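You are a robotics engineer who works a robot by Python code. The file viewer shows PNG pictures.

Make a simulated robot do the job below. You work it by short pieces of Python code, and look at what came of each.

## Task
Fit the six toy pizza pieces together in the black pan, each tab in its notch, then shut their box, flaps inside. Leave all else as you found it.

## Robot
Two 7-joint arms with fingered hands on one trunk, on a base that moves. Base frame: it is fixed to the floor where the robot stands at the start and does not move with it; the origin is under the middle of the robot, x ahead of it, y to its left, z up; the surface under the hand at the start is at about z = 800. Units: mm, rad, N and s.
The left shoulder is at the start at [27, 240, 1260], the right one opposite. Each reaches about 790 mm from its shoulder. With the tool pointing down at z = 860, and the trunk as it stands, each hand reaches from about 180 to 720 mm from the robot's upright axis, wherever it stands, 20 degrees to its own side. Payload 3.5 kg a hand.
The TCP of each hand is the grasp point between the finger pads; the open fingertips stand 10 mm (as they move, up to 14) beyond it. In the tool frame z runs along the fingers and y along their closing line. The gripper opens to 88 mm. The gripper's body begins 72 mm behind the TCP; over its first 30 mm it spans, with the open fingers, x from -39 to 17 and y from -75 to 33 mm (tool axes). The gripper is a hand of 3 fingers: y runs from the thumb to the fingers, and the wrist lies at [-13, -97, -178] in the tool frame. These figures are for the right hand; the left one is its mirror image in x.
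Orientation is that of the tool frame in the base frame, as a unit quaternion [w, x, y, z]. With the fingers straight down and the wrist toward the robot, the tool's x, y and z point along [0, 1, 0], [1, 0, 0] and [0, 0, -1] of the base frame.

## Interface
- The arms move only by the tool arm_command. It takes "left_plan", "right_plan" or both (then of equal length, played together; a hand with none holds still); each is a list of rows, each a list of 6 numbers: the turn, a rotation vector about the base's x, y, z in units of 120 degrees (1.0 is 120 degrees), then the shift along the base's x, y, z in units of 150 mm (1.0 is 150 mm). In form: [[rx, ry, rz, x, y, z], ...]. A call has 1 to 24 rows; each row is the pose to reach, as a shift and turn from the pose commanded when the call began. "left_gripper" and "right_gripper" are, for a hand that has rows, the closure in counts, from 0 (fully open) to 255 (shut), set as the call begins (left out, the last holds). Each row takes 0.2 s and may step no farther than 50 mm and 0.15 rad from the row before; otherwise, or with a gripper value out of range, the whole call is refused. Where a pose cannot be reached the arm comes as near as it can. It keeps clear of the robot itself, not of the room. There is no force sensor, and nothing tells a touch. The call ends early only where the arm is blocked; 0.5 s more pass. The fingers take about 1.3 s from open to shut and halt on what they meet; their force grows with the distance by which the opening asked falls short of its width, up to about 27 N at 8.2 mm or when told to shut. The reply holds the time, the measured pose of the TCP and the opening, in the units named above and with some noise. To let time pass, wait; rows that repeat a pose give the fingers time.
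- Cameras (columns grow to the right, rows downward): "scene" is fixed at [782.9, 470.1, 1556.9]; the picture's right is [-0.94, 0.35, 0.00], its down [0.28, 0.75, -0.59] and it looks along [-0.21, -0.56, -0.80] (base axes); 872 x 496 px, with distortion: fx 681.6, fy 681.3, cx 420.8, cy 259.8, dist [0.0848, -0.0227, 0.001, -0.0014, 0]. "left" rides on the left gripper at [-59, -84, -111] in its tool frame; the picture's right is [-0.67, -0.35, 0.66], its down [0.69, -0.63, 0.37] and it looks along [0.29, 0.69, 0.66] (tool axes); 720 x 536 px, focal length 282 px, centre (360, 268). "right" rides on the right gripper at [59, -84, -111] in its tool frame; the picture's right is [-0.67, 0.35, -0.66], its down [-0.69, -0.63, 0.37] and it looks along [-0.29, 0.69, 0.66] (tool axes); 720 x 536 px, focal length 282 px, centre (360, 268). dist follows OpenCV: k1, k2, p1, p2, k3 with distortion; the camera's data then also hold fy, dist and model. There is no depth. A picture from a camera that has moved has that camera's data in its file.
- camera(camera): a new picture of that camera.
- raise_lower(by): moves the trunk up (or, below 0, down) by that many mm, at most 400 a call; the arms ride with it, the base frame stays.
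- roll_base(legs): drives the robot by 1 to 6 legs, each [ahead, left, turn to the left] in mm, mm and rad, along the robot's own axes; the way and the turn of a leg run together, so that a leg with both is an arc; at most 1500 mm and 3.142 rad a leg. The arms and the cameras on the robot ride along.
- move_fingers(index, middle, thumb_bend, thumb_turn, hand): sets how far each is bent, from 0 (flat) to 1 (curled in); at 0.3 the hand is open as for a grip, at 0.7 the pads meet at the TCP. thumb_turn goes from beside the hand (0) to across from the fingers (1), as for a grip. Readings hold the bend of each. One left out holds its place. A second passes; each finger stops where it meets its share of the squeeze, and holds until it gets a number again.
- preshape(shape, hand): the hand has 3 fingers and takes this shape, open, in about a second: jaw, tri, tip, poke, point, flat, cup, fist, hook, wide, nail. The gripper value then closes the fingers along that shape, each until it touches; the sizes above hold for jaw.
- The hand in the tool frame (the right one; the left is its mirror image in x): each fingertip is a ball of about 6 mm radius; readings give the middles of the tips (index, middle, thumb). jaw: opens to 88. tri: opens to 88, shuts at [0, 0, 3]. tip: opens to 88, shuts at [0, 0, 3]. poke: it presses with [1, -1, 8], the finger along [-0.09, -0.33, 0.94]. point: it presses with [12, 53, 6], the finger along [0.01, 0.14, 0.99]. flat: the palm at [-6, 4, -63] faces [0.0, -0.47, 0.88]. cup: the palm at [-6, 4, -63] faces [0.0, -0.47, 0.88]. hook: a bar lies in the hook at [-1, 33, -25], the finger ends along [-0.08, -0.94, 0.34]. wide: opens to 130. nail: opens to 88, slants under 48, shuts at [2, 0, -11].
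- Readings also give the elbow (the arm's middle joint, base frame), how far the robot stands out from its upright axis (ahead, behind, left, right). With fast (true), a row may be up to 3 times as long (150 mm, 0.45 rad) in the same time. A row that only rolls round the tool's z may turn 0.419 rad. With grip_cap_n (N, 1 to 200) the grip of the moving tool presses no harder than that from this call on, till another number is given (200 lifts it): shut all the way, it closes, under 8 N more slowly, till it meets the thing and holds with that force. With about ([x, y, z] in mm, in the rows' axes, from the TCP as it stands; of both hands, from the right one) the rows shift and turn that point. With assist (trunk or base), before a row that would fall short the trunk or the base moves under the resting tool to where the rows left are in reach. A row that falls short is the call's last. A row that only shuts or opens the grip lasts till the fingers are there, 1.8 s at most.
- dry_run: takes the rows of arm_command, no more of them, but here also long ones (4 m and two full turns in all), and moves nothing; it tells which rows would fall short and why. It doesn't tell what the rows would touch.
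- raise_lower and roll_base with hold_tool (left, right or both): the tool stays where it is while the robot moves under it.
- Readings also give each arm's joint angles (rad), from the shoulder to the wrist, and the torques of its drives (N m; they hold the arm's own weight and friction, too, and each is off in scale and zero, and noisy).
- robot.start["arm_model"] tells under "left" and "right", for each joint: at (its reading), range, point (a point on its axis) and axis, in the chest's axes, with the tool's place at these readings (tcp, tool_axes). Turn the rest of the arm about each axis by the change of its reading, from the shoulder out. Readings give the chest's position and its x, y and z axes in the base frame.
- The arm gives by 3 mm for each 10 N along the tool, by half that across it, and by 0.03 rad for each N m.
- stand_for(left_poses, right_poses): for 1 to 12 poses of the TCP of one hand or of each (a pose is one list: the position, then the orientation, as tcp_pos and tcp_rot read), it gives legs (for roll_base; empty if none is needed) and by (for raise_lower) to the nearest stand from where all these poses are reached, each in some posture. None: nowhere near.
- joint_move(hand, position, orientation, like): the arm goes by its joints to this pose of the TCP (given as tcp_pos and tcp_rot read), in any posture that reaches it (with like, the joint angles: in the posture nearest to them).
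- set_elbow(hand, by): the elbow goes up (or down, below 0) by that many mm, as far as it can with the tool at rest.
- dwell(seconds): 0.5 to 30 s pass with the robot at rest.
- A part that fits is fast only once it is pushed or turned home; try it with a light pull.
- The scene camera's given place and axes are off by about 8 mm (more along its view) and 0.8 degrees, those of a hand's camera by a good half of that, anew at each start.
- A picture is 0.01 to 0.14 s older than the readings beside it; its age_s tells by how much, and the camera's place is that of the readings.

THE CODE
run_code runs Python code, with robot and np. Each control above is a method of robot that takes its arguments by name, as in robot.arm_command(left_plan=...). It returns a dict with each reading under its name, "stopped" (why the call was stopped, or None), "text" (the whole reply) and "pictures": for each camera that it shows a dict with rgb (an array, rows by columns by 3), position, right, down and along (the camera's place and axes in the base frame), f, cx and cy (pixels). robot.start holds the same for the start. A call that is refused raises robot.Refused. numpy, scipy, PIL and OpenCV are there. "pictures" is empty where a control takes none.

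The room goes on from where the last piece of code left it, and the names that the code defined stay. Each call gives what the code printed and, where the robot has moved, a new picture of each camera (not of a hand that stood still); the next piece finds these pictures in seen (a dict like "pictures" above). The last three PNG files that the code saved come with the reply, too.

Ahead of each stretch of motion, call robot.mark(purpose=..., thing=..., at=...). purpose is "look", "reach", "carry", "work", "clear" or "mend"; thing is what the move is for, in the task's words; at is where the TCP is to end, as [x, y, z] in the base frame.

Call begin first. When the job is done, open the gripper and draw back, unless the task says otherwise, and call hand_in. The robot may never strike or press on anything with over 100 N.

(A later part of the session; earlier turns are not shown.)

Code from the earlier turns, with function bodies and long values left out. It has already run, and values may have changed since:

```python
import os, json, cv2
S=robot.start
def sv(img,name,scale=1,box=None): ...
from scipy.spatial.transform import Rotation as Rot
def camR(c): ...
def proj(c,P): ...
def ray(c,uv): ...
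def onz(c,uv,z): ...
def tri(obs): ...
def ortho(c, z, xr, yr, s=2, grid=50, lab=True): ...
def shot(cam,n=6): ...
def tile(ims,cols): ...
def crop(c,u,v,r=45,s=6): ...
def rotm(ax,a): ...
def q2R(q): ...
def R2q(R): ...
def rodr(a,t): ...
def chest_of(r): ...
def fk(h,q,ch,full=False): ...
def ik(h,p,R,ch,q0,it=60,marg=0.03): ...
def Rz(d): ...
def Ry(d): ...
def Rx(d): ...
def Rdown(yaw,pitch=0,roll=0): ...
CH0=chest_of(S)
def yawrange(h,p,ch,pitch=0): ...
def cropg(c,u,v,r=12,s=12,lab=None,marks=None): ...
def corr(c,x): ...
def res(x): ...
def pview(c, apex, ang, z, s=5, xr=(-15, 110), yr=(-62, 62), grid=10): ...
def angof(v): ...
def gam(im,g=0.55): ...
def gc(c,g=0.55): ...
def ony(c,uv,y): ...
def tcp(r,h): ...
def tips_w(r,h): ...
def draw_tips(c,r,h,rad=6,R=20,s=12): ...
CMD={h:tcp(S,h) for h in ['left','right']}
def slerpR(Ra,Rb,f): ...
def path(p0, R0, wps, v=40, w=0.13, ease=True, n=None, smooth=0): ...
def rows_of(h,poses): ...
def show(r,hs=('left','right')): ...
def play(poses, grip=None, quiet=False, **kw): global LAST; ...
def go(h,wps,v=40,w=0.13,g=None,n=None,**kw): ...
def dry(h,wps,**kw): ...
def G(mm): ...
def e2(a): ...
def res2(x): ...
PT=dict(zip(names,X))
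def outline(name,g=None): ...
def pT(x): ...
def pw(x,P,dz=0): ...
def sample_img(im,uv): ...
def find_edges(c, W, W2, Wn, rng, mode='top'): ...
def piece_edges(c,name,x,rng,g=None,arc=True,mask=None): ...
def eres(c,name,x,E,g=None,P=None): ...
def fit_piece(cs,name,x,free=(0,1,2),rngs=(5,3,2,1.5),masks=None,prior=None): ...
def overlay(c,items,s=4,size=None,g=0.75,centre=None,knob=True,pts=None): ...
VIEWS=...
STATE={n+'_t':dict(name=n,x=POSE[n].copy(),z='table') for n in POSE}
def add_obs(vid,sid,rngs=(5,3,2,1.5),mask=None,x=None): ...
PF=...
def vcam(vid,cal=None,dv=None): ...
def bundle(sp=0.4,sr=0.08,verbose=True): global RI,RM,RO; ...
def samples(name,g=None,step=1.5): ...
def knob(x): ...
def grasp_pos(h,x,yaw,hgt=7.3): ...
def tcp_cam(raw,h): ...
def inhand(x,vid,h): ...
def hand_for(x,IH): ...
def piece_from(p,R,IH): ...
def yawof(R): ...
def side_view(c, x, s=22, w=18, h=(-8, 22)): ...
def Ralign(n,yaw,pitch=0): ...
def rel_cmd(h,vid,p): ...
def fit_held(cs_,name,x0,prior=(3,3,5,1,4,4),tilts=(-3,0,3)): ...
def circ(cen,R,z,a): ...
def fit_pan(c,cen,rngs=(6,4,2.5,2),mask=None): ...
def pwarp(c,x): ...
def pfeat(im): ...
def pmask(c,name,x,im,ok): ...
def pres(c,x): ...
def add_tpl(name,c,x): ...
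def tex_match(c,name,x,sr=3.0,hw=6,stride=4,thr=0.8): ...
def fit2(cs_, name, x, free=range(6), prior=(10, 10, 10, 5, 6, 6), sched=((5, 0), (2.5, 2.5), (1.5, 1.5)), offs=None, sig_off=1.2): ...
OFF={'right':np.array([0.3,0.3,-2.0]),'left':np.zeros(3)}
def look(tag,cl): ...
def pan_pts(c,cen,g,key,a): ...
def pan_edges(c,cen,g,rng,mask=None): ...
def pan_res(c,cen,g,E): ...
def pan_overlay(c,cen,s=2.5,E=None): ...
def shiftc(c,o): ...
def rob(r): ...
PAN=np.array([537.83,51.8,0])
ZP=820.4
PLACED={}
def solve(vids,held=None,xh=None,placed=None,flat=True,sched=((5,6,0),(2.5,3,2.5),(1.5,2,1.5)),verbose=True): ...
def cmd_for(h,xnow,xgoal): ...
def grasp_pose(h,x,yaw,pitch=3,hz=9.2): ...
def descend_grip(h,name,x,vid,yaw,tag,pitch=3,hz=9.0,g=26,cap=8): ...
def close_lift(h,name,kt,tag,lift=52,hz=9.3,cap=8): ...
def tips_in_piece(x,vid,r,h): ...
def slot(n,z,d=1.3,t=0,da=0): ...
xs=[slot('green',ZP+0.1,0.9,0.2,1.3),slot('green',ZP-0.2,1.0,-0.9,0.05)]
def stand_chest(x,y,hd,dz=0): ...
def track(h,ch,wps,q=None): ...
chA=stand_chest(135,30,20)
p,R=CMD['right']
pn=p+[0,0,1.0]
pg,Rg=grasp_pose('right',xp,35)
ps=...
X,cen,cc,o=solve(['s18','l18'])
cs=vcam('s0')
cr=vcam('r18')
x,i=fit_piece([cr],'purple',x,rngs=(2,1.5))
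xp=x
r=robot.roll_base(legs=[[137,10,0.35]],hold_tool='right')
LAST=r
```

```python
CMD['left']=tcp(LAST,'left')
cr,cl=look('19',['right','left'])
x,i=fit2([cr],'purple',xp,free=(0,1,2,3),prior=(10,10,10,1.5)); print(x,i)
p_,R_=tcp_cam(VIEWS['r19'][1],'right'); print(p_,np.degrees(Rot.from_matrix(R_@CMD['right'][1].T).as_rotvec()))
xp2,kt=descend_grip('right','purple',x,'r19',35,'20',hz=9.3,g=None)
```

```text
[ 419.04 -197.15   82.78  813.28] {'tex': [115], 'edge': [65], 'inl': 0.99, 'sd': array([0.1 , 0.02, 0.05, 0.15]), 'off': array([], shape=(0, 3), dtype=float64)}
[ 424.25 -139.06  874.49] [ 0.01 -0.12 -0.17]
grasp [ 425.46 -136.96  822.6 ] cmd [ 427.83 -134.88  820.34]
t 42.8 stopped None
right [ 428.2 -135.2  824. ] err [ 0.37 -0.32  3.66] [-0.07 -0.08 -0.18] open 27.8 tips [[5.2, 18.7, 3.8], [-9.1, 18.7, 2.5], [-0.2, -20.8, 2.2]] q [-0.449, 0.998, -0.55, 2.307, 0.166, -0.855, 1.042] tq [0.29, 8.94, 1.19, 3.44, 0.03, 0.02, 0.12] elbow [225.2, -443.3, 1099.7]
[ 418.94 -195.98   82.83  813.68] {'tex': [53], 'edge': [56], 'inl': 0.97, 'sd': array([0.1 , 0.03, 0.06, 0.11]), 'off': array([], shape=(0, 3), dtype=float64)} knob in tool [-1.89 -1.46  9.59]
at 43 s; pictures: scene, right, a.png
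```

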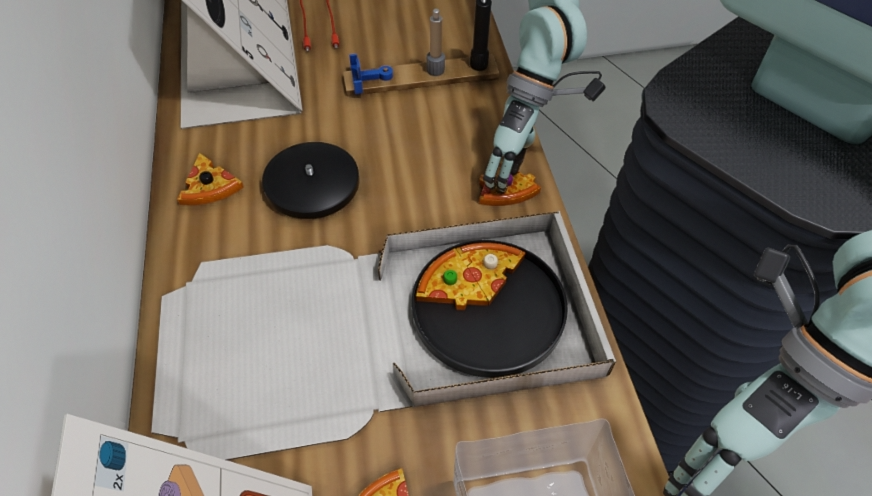

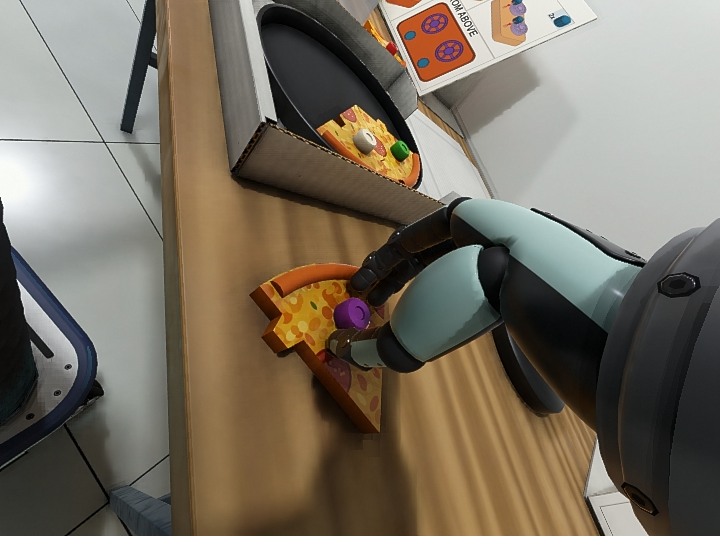

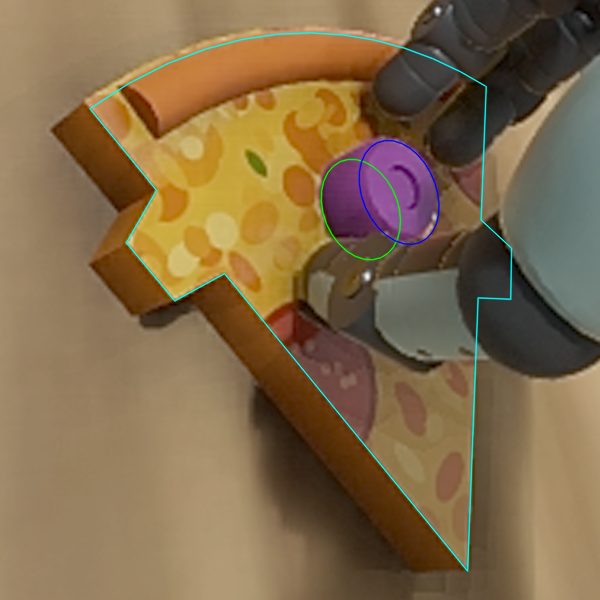

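```python
def close_meas(h,name,x,tag,cap=8):
    r=play({h:[CMD[h]]},{h:255},grip_cap_n=cap)
    c,=look(tag,[h]); vid=h[0]+tag; x2,i=fit2([c],name,np.r_[x[:4],0,0],prior=(10,10,10,3,2,2)); tp=tips_in_piece(x2,vid,r,h); print(x2,i,'tips',tp)
    return inhand(x2,vid,h),tp,r[h+'_opening']
def carry(h,name,IH,goal,ztr=882,v=32,w=0.13,via=None):
    pt_,Rt_=hand_for(goal,IH); pt_=pt_+OFF[h]; p,R=CMD[h]; m=np.array([1,1,0]); d=(pt_-p)*m; u=d/np.linalg.norm(d); print('to',pt_,yawof(Rt_))
    robot.mark(purpose='carry',thing='pizza piece with the %s knob'%name,at=[float(pt_[0]),float(pt_[1]),830.0])
    up=[(p+[0,0,6],R),(p+[0,0,19],R),(p+[0,0,36],R)]
    wps=[(p*m+u*10+[0,0,ztr-3],slerpR(R,Rt_,0.06))]+([(p*m+u*35+[0,0,ztr],slerpR(R,Rt_,0.15))] if via is None else via(R,Rt_))+[(pt_*m-u*22+[0,0,ztr-2],slerpR(R,Rt_,0.95)),(pt_*m-u*3+[0,0,ztr-16],Rt_),(pt_,Rt_)]
    ps=up+path(*up[-1],wps,v,w); t=dry(h,[up[-1]]+wps); print(t)
    if 'every row' not in t: return None
    return play({h:ps})
IH,tp,op=close_meas('right','purple',xp2,'21')
if tp[:,2].max()<9 and 9<op<16:
    r=carry('right','purple',IH,slot('purple',ZP+18,0.3))
    look('22',['right','scene']); x0=piece_from(*tcp_cam(VIEWS['r22'][1],'right'),IH); print(x0)
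    X,cen,cc,o=solve(['r22','s22'],'purple',x0)
    sv(tile([overlay(c,[(n,X[n]) for n in X],800,g=0.6) for c in cc],2),'a.png')
```

```text
t 43.9 stopped None
right [ 428.1 -135.3  823.8] err [ 0.27 -0.42  3.46] [-0.07 -0.08 -0.18] open 14.6 tips [[5.4, 12.9, 3.9], [-8.1, 13.6, 4.0], [0.0, -12.6, 2.1]] q [-0.45, 0.998, -0.55, 2.307, 0.164, -0.853, 1.042] tq [-0.26, 7.73, 1.13, 3.64, -0.14, 0.24, 0.09] elbow [225.2, -443.3, 1099.7]
[ 420.42 -194.32   82.5   813.3    -0.02    0.01] {'tex': [58], 'edge': [58], 'inl': 0.99, 'sd': array([0.12, 0.03, 0.13, 0.19, 0.23, 0.17]), 'off': array([], shape=(0, 3), dtype=float64)} tips [[ 12.87  -3.7    6.66]
 [  3.39 -13.33   6.59]
 [ -8.37  11.51   7.1 ]]
to [560.66 104.78 846.26] 17.16594541902554
every row is in reach
right fingertips at the last pose, as now bent (base frame): [[571.0, 113.0, 846.0], [575.0, 99.0, 846.0], [547.0, 100.0, 846.0]]
t 47.6 stopped None
right [560.5 105.6 848.4] err [-0.16  0.82  2.14] [-0.07  0.01 -0.08] open 12.8 tips [[4.7, 12.7, 4.6], [-10.5, 12.4, 2.8], [0.4, -12.1, 1.6]] q [0.288, 0.248, -0.693, 1.824, 0.314, -1.644, 1.368] tq [7.01, 0.78, 1.02, 4.54, -0.2, 0.06, 0.12] elbow [344.9, -199.0, 978.6]
[536.35  50.15  64.59 837.78  -0.02   0.09]
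pan [537.16  49.99] offs {'r22': array([-1.34,  0.42, -0.  ,  0.1 , -0.23, -0.04])}
white [536.03  48.75 244.71 820.4   -0.12  -0.08] radial 1.60 tang -0.49 phi 64.71 tex [40, 16]
green [536.55  48.34 304.95 820.37  -0.11   0.02] radial 1.01 tang -1.44 phi 64.95 tex [106, 107]
purple [532.7   50.66  61.93 838.32   0.01   1.43] radial -1.50 tang 4.25 phi 61.93 tex [64, 35]
at 48 s; pictures: scene, right, a.png
```

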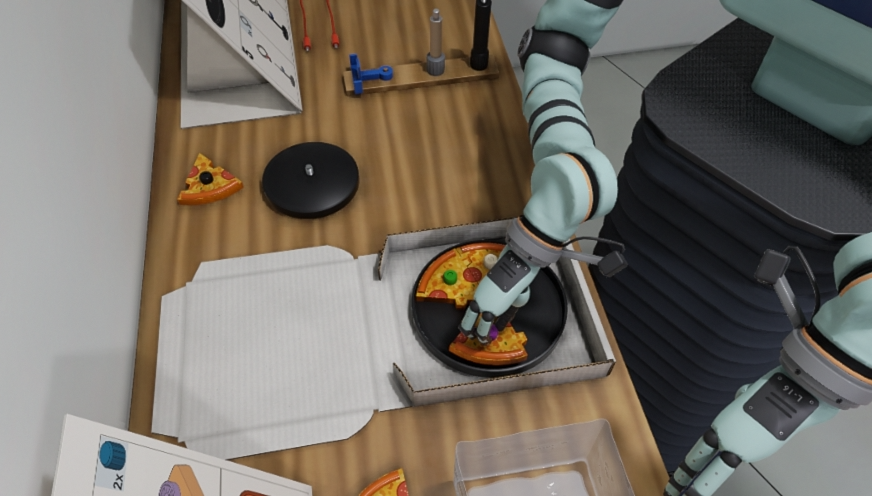

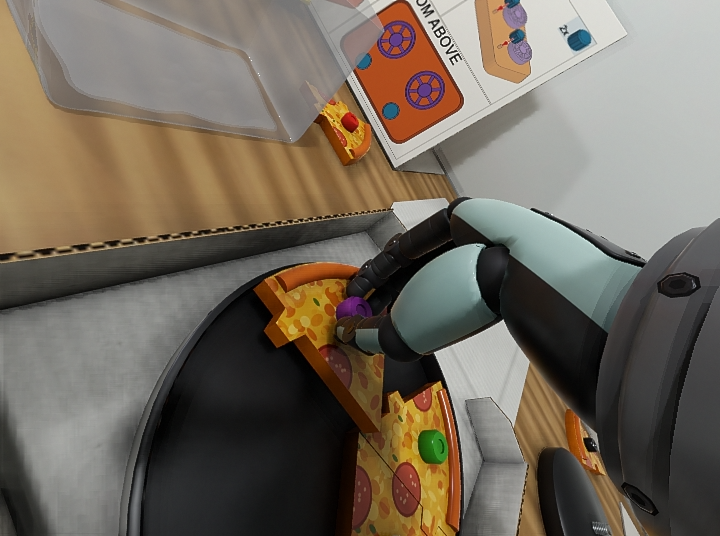

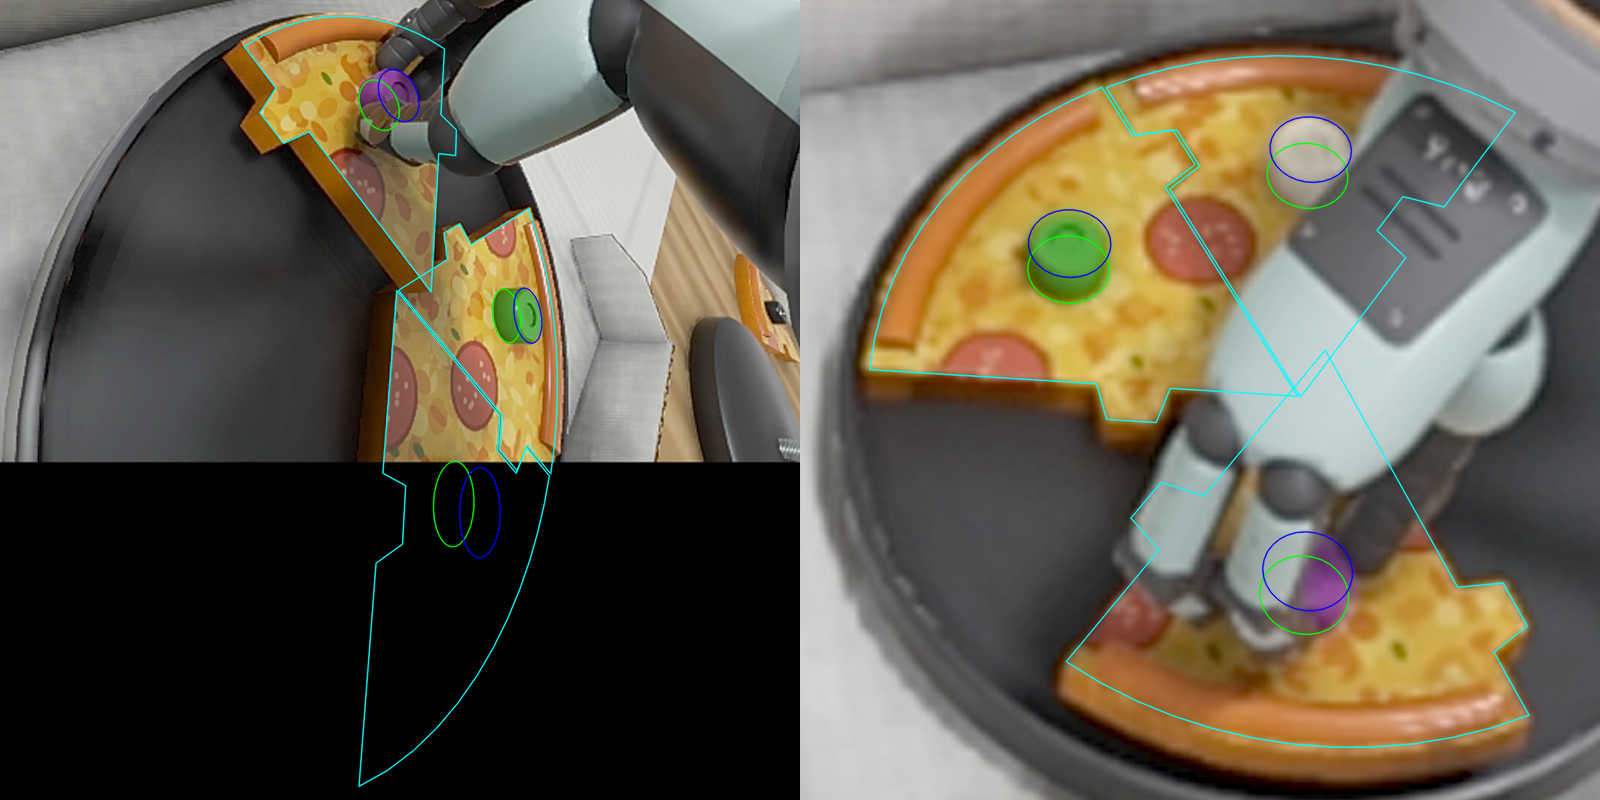

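```python
def upd(X,cen,held=None):
    PAN[:2]=cen; PLACED.update({k:v for k,v in X.items() if k!=held})
upd(X,cen,'purple'); PHI=64.8
xs=[slot('purple',ZP+z,d,0.5) for z,d in ((15,0.3),(9,0.4),(3,0.9),(0,1.2))]
ps=[cmd_for('right',X['purple'],x) for x in xs]
robot.mark(purpose='carry',thing='pizza piece with the purple knob',at=list(map(float,ps[-1][0])))
r=play({'right':ps})
look('23',['right','scene'])
X,cen,cc,o=solve(['r23','s23'],'purple',xs[-1])
```

```text
t 48.7 stopped None
right [559.1 105.  830.7] err [-3.24 -1.56  2.31] [-0.23  0.32 -0.22] open 12.8 tips [[4.7, 12.7, 4.6], [-10.5, 12.4, 2.8], [0.4, -12.1, 1.6]] q [0.288, 0.29, -0.728, 1.784, 0.29, -1.513, 1.337] tq [7.37, 0.25, 1.31, 4.56, -0.2, 0.07, 0.11] elbow [348.3, -208.6, 980.4]
pan [537.17  49.99] offs {'r23': array([-1.1 , -0.12, -1.45,  0.01, -0.23, -0.05])}
white [535.81  48.83 244.98 820.49  -0.07  -0.09] radial 1.63 tang -0.74 phi 64.98 tex [32, 22]
green [536.51  48.28 305.02 820.36  -0.1    0.  ] radial 1.03 tang -1.53 phi 65.02 tex [106, 112]
purple [536.52  50.41  64.65 821.08   0.11   0.33] radial 0.10 tang 0.76 phi 64.65 tex [65, 35]
at 49 s; pictures: scene, right
```

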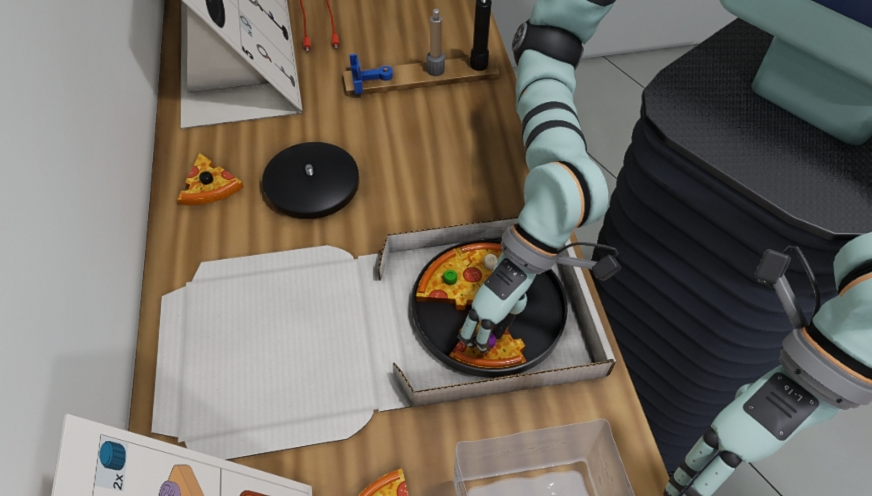

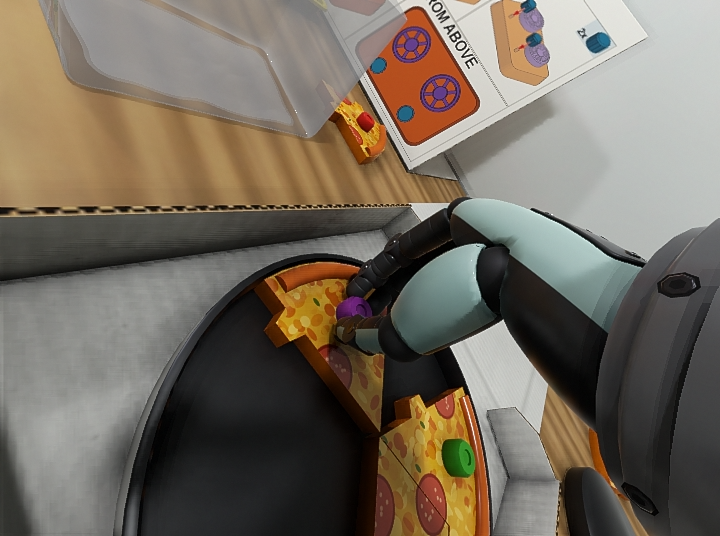

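```python
upd(X,cen,'purple'); PHI=64.9
pn,R=cmd_for('right',X['purple'],np.r_[slot('purple',ZP-0.2,1.45,0.55)[:4],X['purple'][4:]])
play({'right':[(pn,R)]},quiet=True)
robot.mark(purpose='clear',thing='pizza piece with the purple knob',at=[float(pn[0]),float(pn[1]),880.0])
play({'right':[(pn,R)]},{'right':G(22)},quiet=True)
xb=STATE['black_t']['x']; pg,Rg=grasp_pose('right',xb,-5)
robot.mark(purpose='reach',thing='pizza piece with the black knob',at=list(map(float,pg)))
wps=[(pn+[10,-14,52],slerpR(R,Rg,0.05)),(pg+[-25,35,66],slerpR(R,Rg,0.95)),(pg+[0,0,42],Rg)]
t=dry('right',wps+[(pg+[0,0,-3],Rg)]); print(t)
if 'every row' in t:
    r=play({'right':[(pn+[0,0,8],R),(pn+[0,-1,27],R)]+path(pn+[0,-1,27],R,wps,v=44,w=0.135)},{'right':G(27)})
    cr,cs=look('24',['right','scene'])
    X,cen,cc,o=solve(['s24'],placed=dict(PLACED,purple=slot('purple',ZP,1.4,.5)))
    x,i=fit_piece([cr],'black',xb,free=(0,1,2,3),rngs=(8,5,3,2,1.5),prior=(10,10,10,1.5)); print(x,i)
    sv(overlay(cr,[('black',x)],700),'a.png')
```

```text
every row is in reach
right fingertips at the last pose, as now bent (base frame): [[854.0, -293.0, 818.0], [853.0, -308.0, 819.0], [820.0, -296.0, 818.0]]
t 54.5 stopped None
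right [ 836.2 -297.2  864.6] err [-1.67 -1.38  0.41] [-0.03 -0.08 -0.03] open 26.9 tips [[4.5, 18.9, 4.0], [-8.9, 19.9, 3.4], [0.5, -20.0, 1.8]] q [0.494, 0.84, -0.209, 0.969, 0.885, -0.915, 0.611] tq [9.76, 13.69, 2.57, 3.19, -0.07, 0.24, 0.15] elbow [446.7, -328.1, 1090.5]
pan [537.11  49.89] offs {}
white [536.01  48.83 244.76 820.36   0.05   0.04] radial 1.43 tang -0.54 phi 64.76 tex [67]
green [536.58  48.39 304.95 820.39  -0.07  -0.06] radial 0.93 tang -1.29 phi 64.95 tex [121]
purple [537.48  51.17  65.47 820.37  -0.    -0.03] radial 1.32 tang 0.19 phi 65.47 tex [130]
[ 840.36 -357.48   90.79  812.74] {'n': 61, 'inl': 61, 'med': 0.1, 'sd': array([0.19, 0.18, 0.1 , 0.3 ])}
at 54 s; pictures: scene, right, a.png
```

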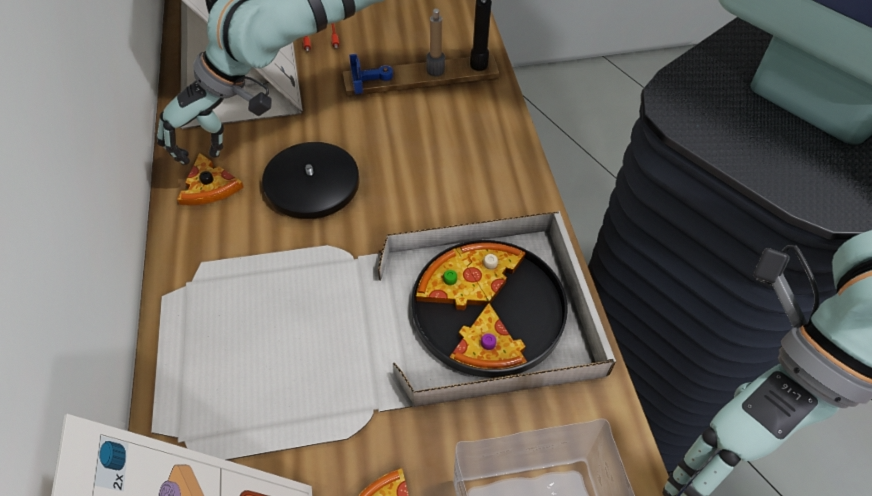

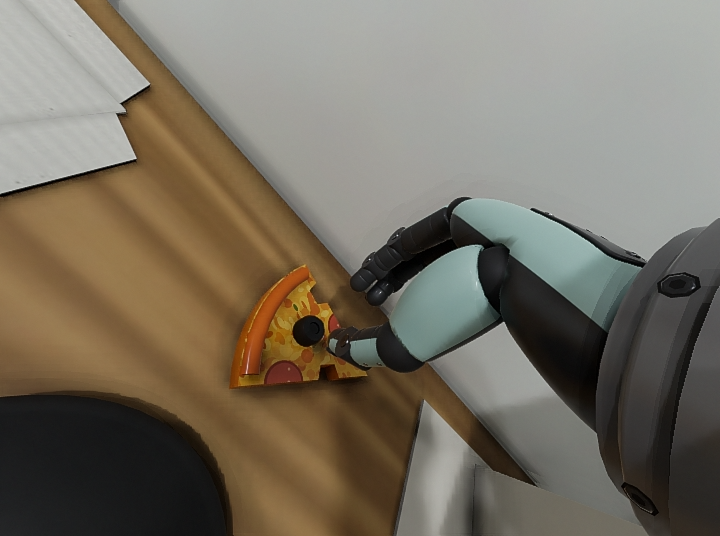

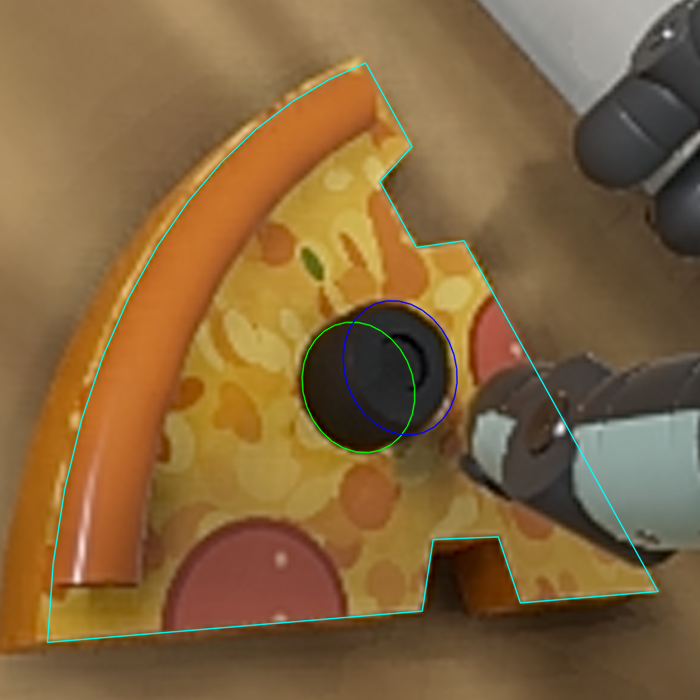

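```python
upd(X,cen); add_tpl('black',cr,x)
xb2,kt=descend_grip('right','black',x,'r24',-5,'25',hz=9.1,g=None)
```

```text
grasp [ 839.94 -296.61  821.86] cmd [ 840.36 -294.19  821.76]
t 56.2 stopped None
right [ 839.5 -295.3  824.9] err [-0.86 -1.11  3.14] [-0.03 -0.08 -0.11] open 26.9 tips [[4.5, 18.9, 4.0], [-8.9, 19.9, 3.4], [0.5, -20.0, 1.8]] q [0.545, 0.768, -0.244, 0.778, 0.85, -0.757, 0.503] tq [10.12, 14.05, 2.1, 2.99, -0.01, 0.28, 0.11] elbow [457.6, -304.1, 1084.0]
[ 838.65 -357.58   90.76  813.31] {'tex': [21], 'edge': [19], 'inl': 0.89, 'sd': array([0.23, 0.14, 0.12, 0.26]), 'off': array([], shape=(0, 3), dtype=float64)} knob in tool [-3.84  0.03 10.08]
at 56 s; pictures: scene, right, a.png
```

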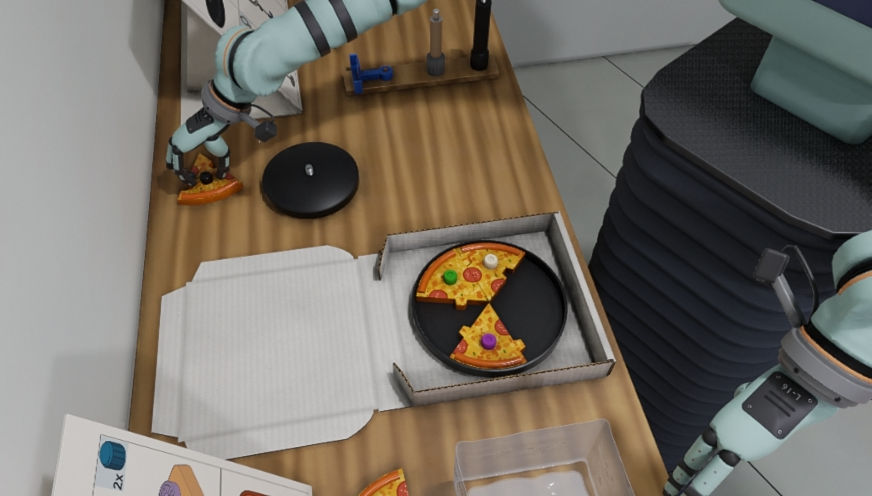

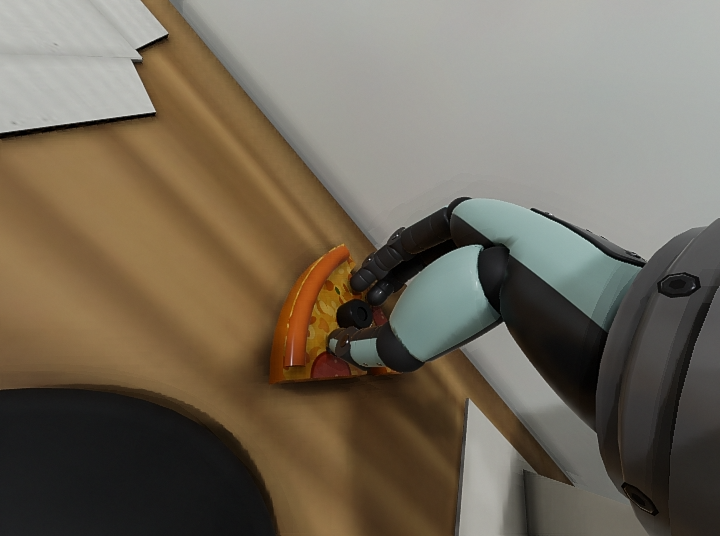

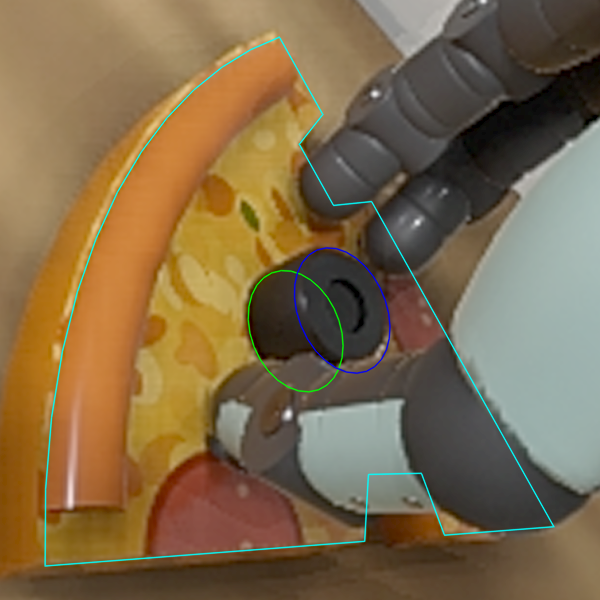

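```python
p,R=CMD['right']; play({'right':[(p+R@[-1.7,0.5,0.7],R)]},quiet=True)
IH,tp,op=close_meas('right','black',xb2,'26')
if tp[:,2].max()<9 and 9<op<16:
    r=carry('right','black',IH,slot('black',ZP+19,0.3,0.5,4),ztr=888,v=38)
    look('27',['right','scene']); x0=piece_from(*tcp_cam(VIEWS['r27'][1],'right'),IH); print(x0)
    X,cen,cc,o=solve(['r27','s27'],'black',x0,sched=((7,6,0),(4,4,3),(2.5,3,2.5),(1.5,2,1.5)))
    sv(tile([overlay(c,[(n,X[n]) for n in X],800,g=0.6) for c in cc],2),'a.png')
```

```text
t 57.9 stopped None
right [ 839.1 -296.5  823.7] err [-1.65 -0.57  2.62] [-0.03 -0.08 -0.11] open 11.6 tips [[4.6, 10.0, 3.8], [-8.7, 11.8, 3.4], [-0.7, -15.2, 3.2]] q [0.546, 0.768, -0.244, 0.768, 0.857, -0.75, 0.49] tq [10.16, 12.75, 1.88, 3.01, -0.07, 0.2, 0.15] elbow [457.6, -304.1, 1084.0]
[ 838.76 -357.65   90.6   812.93    0.11   -0.13] {'tex': [32], 'edge': [40], 'inl': 0.89, 'sd': array([0.14, 0.13, 0.09, 0.21, 0.21, 0.17]), 'off': array([], shape=(0, 3), dtype=float64)} tips [[  5.41 -12.06   6.85]
 [ -8.   -12.53   7.35]
 [  2.59  13.53   6.  ]]
to [499.84  98.29 847.47] 33.29905872350425
every row is in reach
right fingertips at the last pose, as now bent (base frame): [[505.0, 107.0, 846.0], [513.0, 96.0, 847.0], [487.0, 89.0, 846.0]]
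t 63.0 stopped None
right [499.2  97.3 849.8] err [-0.64 -0.99  2.33] [-0.08  0.13 -0.07] open 9.8 tips [[4.9, 10.2, 3.6], [-8.7, 11.8, 3.4], [0.6, -14.1, 3.1]] q [0.194, 0.372, -0.792, 2.016, 0.372, -1.539, 1.178] tq [6.28, 0.45, 1.19, 4.38, -0.2, 0.2, 0.12] elbow [333.1, -245.1, 976.3]
[534.35  50.08 128.98 840.04   0.15  -0.08]
pan [537.01  49.83] offs {'r27': array([ 0.15, -1.71, -1.61,  0.05, -0.27, -0.09])}
white [535.91  48.78 244.83 820.3   -0.11  -0.06] radial 1.42 tang -0.55 phi 64.83 tex [41, 61]
green [536.55  48.3  304.97 820.29  -0.13   0.02] radial 0.99 tang -1.25 phi 64.97 tex [116, 121]
purple [537.45  51.13  65.47 820.36   0.04  -0.02] radial 1.37 tang 0.14 phi 65.47 tex [0, 122]
black [535.05  46.   127.17 839.05  -0.68   1.69] radial -1.87 tang 3.88 phi 67.17 tex [12, 15]
at 63 s; pictures: scene, right, a.png
```

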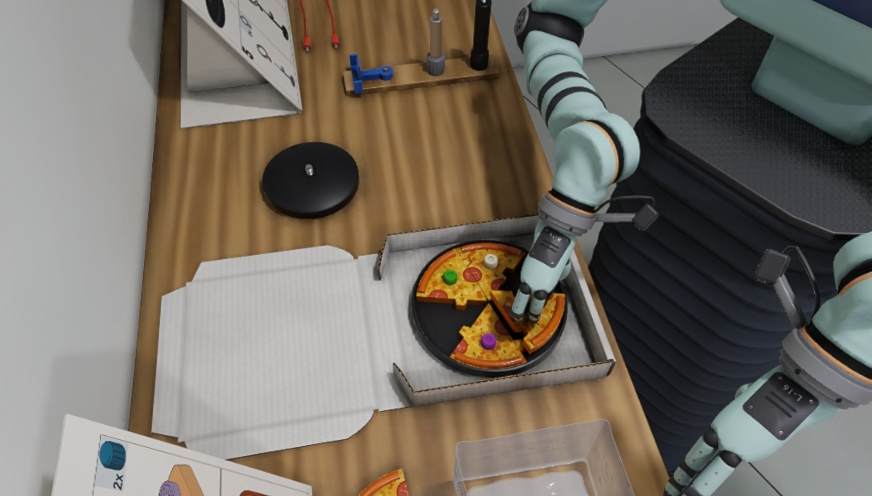

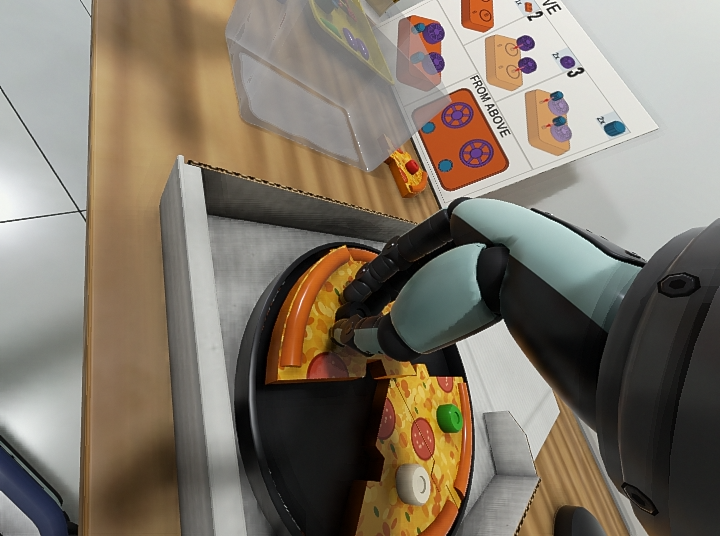

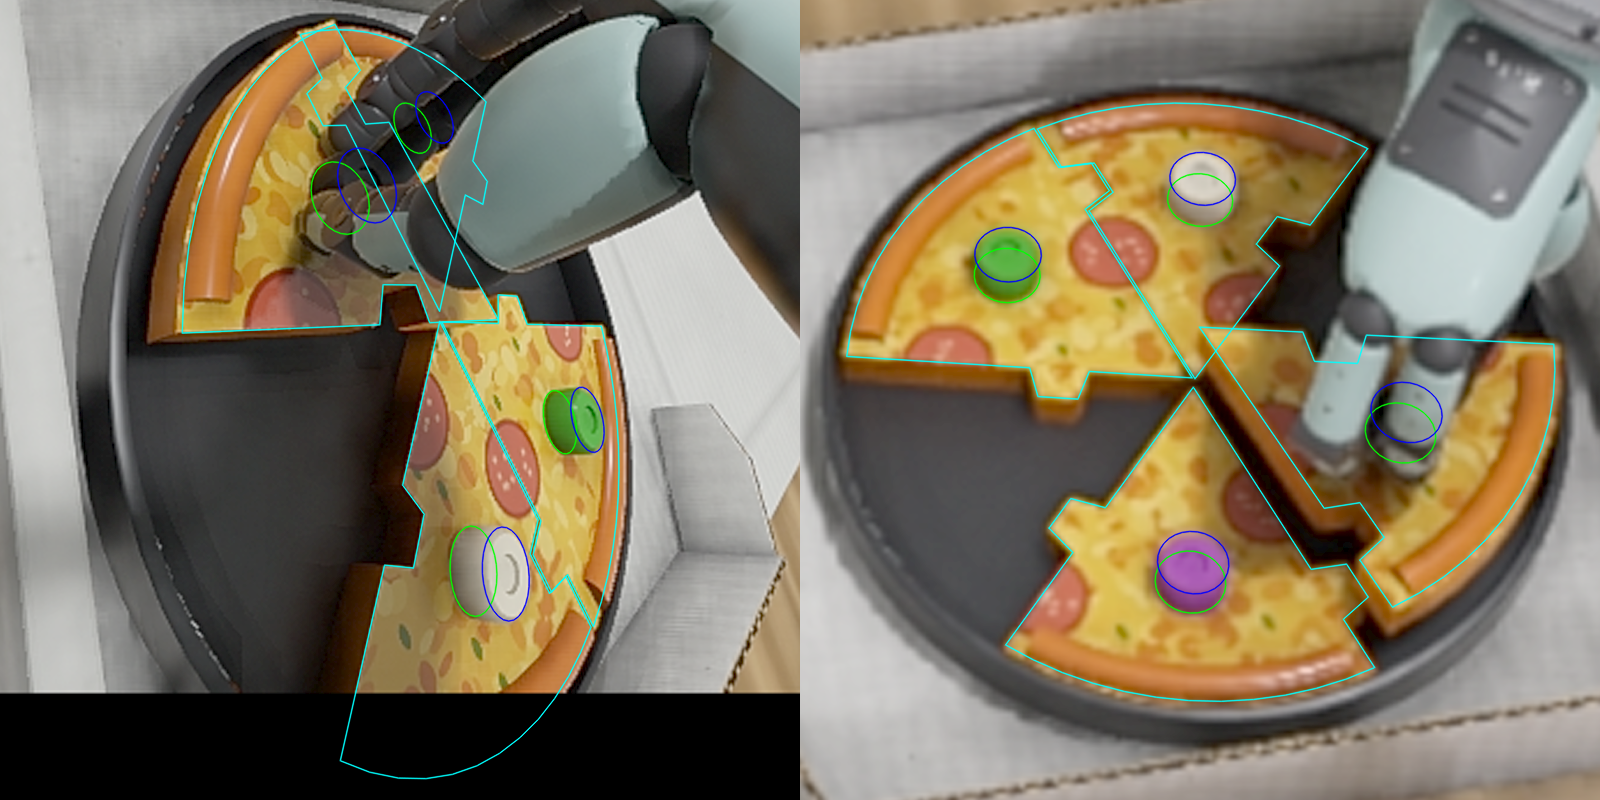

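```python
upd(X,cen,'black'); PHI=65.0
xs=[slot('black',ZP+z,d,0.3,3.5) for z,d in ((16,0.5),(10,0.5),(4,0.6),(0.3,0.7))]
ps=[cmd_for('right',X['black'],x) for x in xs]
robot.mark(purpose='carry',thing='pizza piece with the black knob',at=list(map(float,ps[-1][0])))
r=play({'right':ps})
look('28',['right','scene'])
X,cen,cc,o=solve(['r28','s28'],'black',xs[-1])
```

```text
t 64.2 stopped None
right [499.8 100.6 831.3] err [-0.36 -0.91  2.11] [-0.02 -0.06 -0.27] open 9.8 tips [[4.9, 10.2, 3.6], [-8.7, 11.8, 3.4], [0.6, -14.1, 3.1]] q [0.201, 0.386, -0.805, 1.955, 0.365, -1.44, 1.155] tq [5.7, 0.79, 1.34, 4.23, -0.19, 0.18, 0.13] elbow [335.8, -245.1, 979.0]
pan [537.02  49.83] offs {'r28': array([ 0.57, -0.89, -1.17,  0.11, -0.24, -0.07])}
white [535.95  48.76 244.76 820.27  -0.08  -0.08] radial 1.43 tang -0.51 phi 64.76 tex [39, 68]
green [536.56  48.31 304.95 820.28  -0.06  -0.01] radial 0.98 tang -1.25 phi 64.95 tex [112, 121]
purple [537.53  51.09  65.54 820.33   0.01  -0.07] radial 1.35 tang 0.05 phi 65.54 tex [0, 125]
black [536.27  50.17 127.9  821.02  -0.23  -0.12] radial 0.72 tang 0.38 phi 67.90 tex [13, 21]
at 64 s; pictures: scene, right
```

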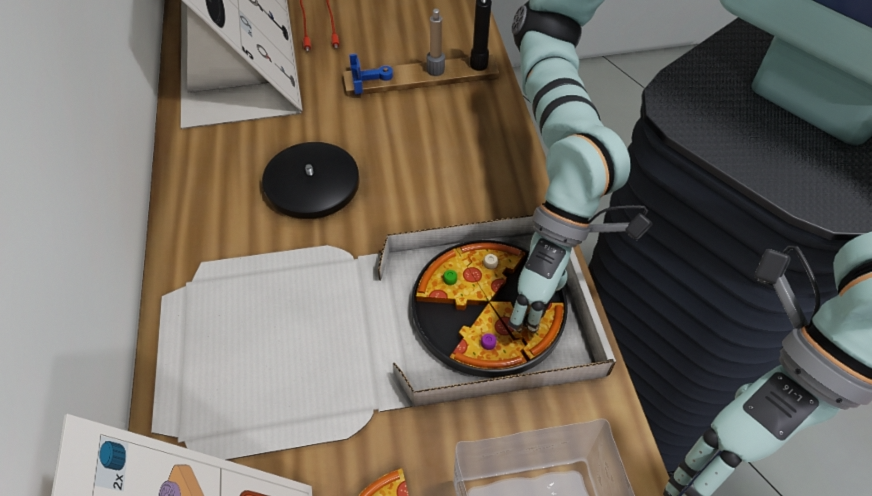

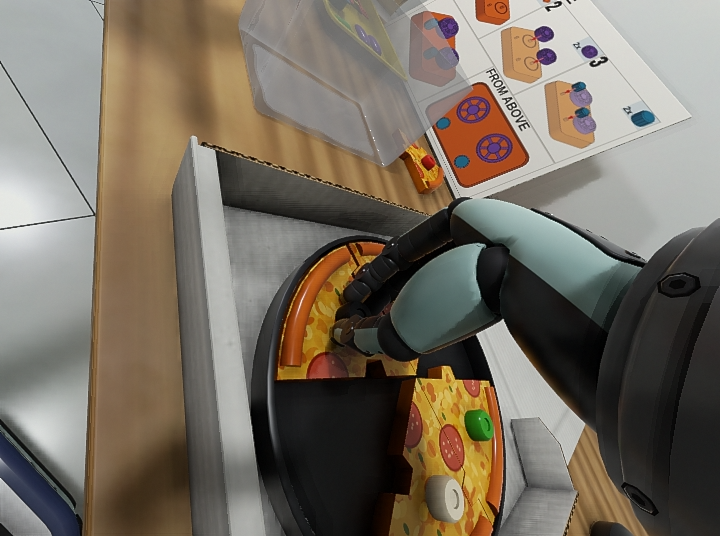

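```python
upd(X,cen,'black')
xs=[slot('black',ZP+0.1,0.9,-0.3,1.0),slot('black',ZP-0.2,1.1,-1.1,-0.4)]
ps=[cmd_for('right',X['black'],x) for x in xs]
robot.mark(purpose='work',thing='pizza piece with the black knob',at=list(map(float,ps[-1][0])))
r=play({'right':ps})
look('29',['right','scene'])
X,cen,cc,o=solve(['r29','s29'],'black',xs[-1])
```

```text
t 65.0 stopped None
right [503.6 104.6 830.3] err [-0.62 -0.13  1.94] [ 0.1   0.11 -0.1 ] open 9.7 tips [[4.9, 10.2, 3.6], [-8.7, 11.8, 3.4], [0.6, -14.1, 3.1]] q [0.197, 0.346, -0.789, 1.932, 0.342, -1.477, 1.192] tq [6.52, 0.39, 0.97, 4.52, -0.22, 0.17, 0.1] elbow [327.7, -233.0, 975.6]
pan [537.2   49.99] offs {'r29': array([ 0.07,  0.26, -0.86,  0.08, -0.22, -0.05])}
white [536.05  48.86 244.73 820.34  -0.1   -0.08] radial 1.51 tang -0.55 phi 64.73 tex [38, 66]
green [536.63  48.41 304.93 820.34  -0.05   0.01] radial 0.97 tang -1.36 phi 64.93 tex [111, 121]
purple [537.78  51.35  64.75 820.36   0.01  -0.02] radial 1.48 tang 0.05 phi 64.75 tex [0, 119]
black [537.97  51.23 124.73 820.38  -0.05  -0.06] radial 0.58 tang -1.34 phi 64.73 tex [13, 18]
at 65 s; pictures: scene, right
```

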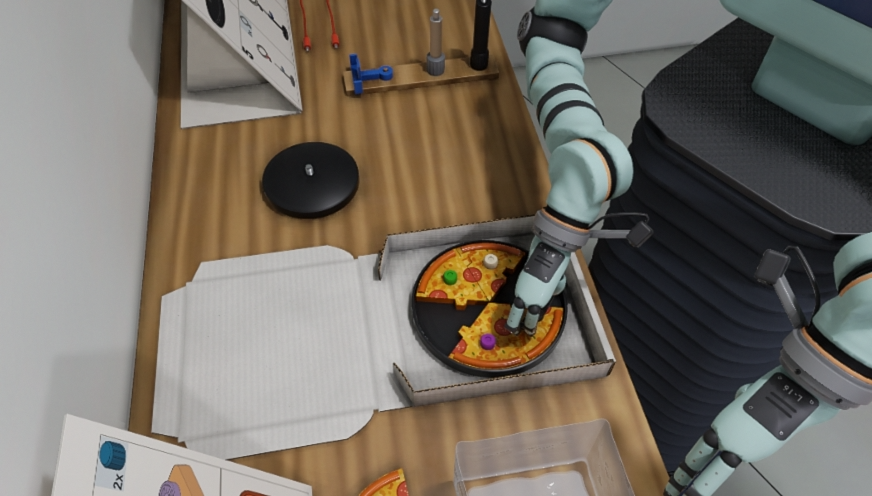

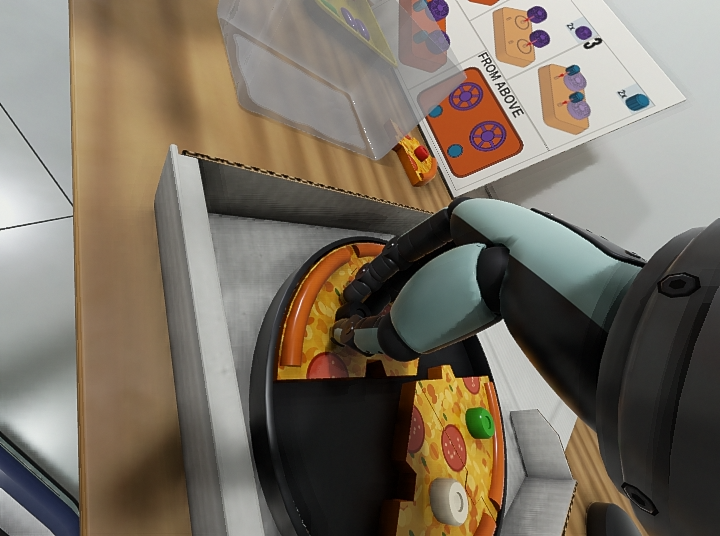

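```python
upd(X,cen); PHI=64.8
a=gam(crop(VIEWS['r25'][1],85,70,90,5),0.5); b=gam(crop(VIEWS['r13'][1],95,90,90,5),0.5)
sv(tile([a,b],2),'a.png')
# box frame views
def fview(c,org,ang,z,ur,vr,s=3,grid=20):
    us=np.arange(ur[1],ur[0],-1/s); vs=np.arange(vr[1],vr[0],-1/s); V,U=np.meshgrid(vs,us)
    W=np.r_[org[:2],z]+U[...,None]*e2(ang)+V[...,None]*e2(ang+90); uv=proj(c,W).astype(np.float32)
    im=cv2.remap(np.ascontiguousarray(c['rgb']),uv[...,0],uv[...,1],cv2.INTER_CUBIC)
    for u in np.arange(np.ceil(ur[0]/grid)*grid,ur[1],grid):
        cv2.putText(im,str(int(u)),(0,int((ur[1]-u)*s)+4),0,0.4,(255,0,0),1)
        for v in np.arange(np.ceil(vr[0]/grid)*grid,vr[1],grid): cv2.circle(im,(int(round((vr[1]-v)*s)),int(round((ur[1]-u)*s))),1,(255,0,0),-1)
    for v in np.arange(np.ceil(vr[0]/grid)*grid,vr[1],grid): cv2.putText(im,str(int(v)),(int((vr[1]-v)*s)-10,10),0,0.4,(255,0,0),1)
    return im
for k in PF: print(k,PT[k])
BO=(PT['boxBR']+PT['boxBL'])/2; BA=angof(PT['lidFL']-PT['lidFR'])-90; print(BO,BA)
cs=vcam('s29'); im=fview(cs,BO,BA,804,(-40,330),(-170,170),3.5); im=np.clip((im.astype(float)-120)*2.6+60,0,255).astype(np.uint8)
sv(im,'b.png')
sv(tile([gam(crop(VIEWS[v][1],u,w,50,6),0.8) for v,u,w in [('r22',345,125),('l19',495,130),('r15',415,180)]],3),'c.png')
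```

```text
lidFR [ 929.63 -120.43  804.01]
lidFL [965.71  64.75 803.6 ]
flapR [ 872.64 -157.64  803.91]
flapL [926.71 120.05 803.86]
boxBR [628.64 -83.5  840.78]
boxBL [673.12 142.69 840.74]
boxFR [394.65 -39.95 842.01]
boxFL [440.2  190.16 843.54]
[650.88  29.6  840.76] -11.026451011946378
at 65 s; pictures: a.png, b.png, c.png
```

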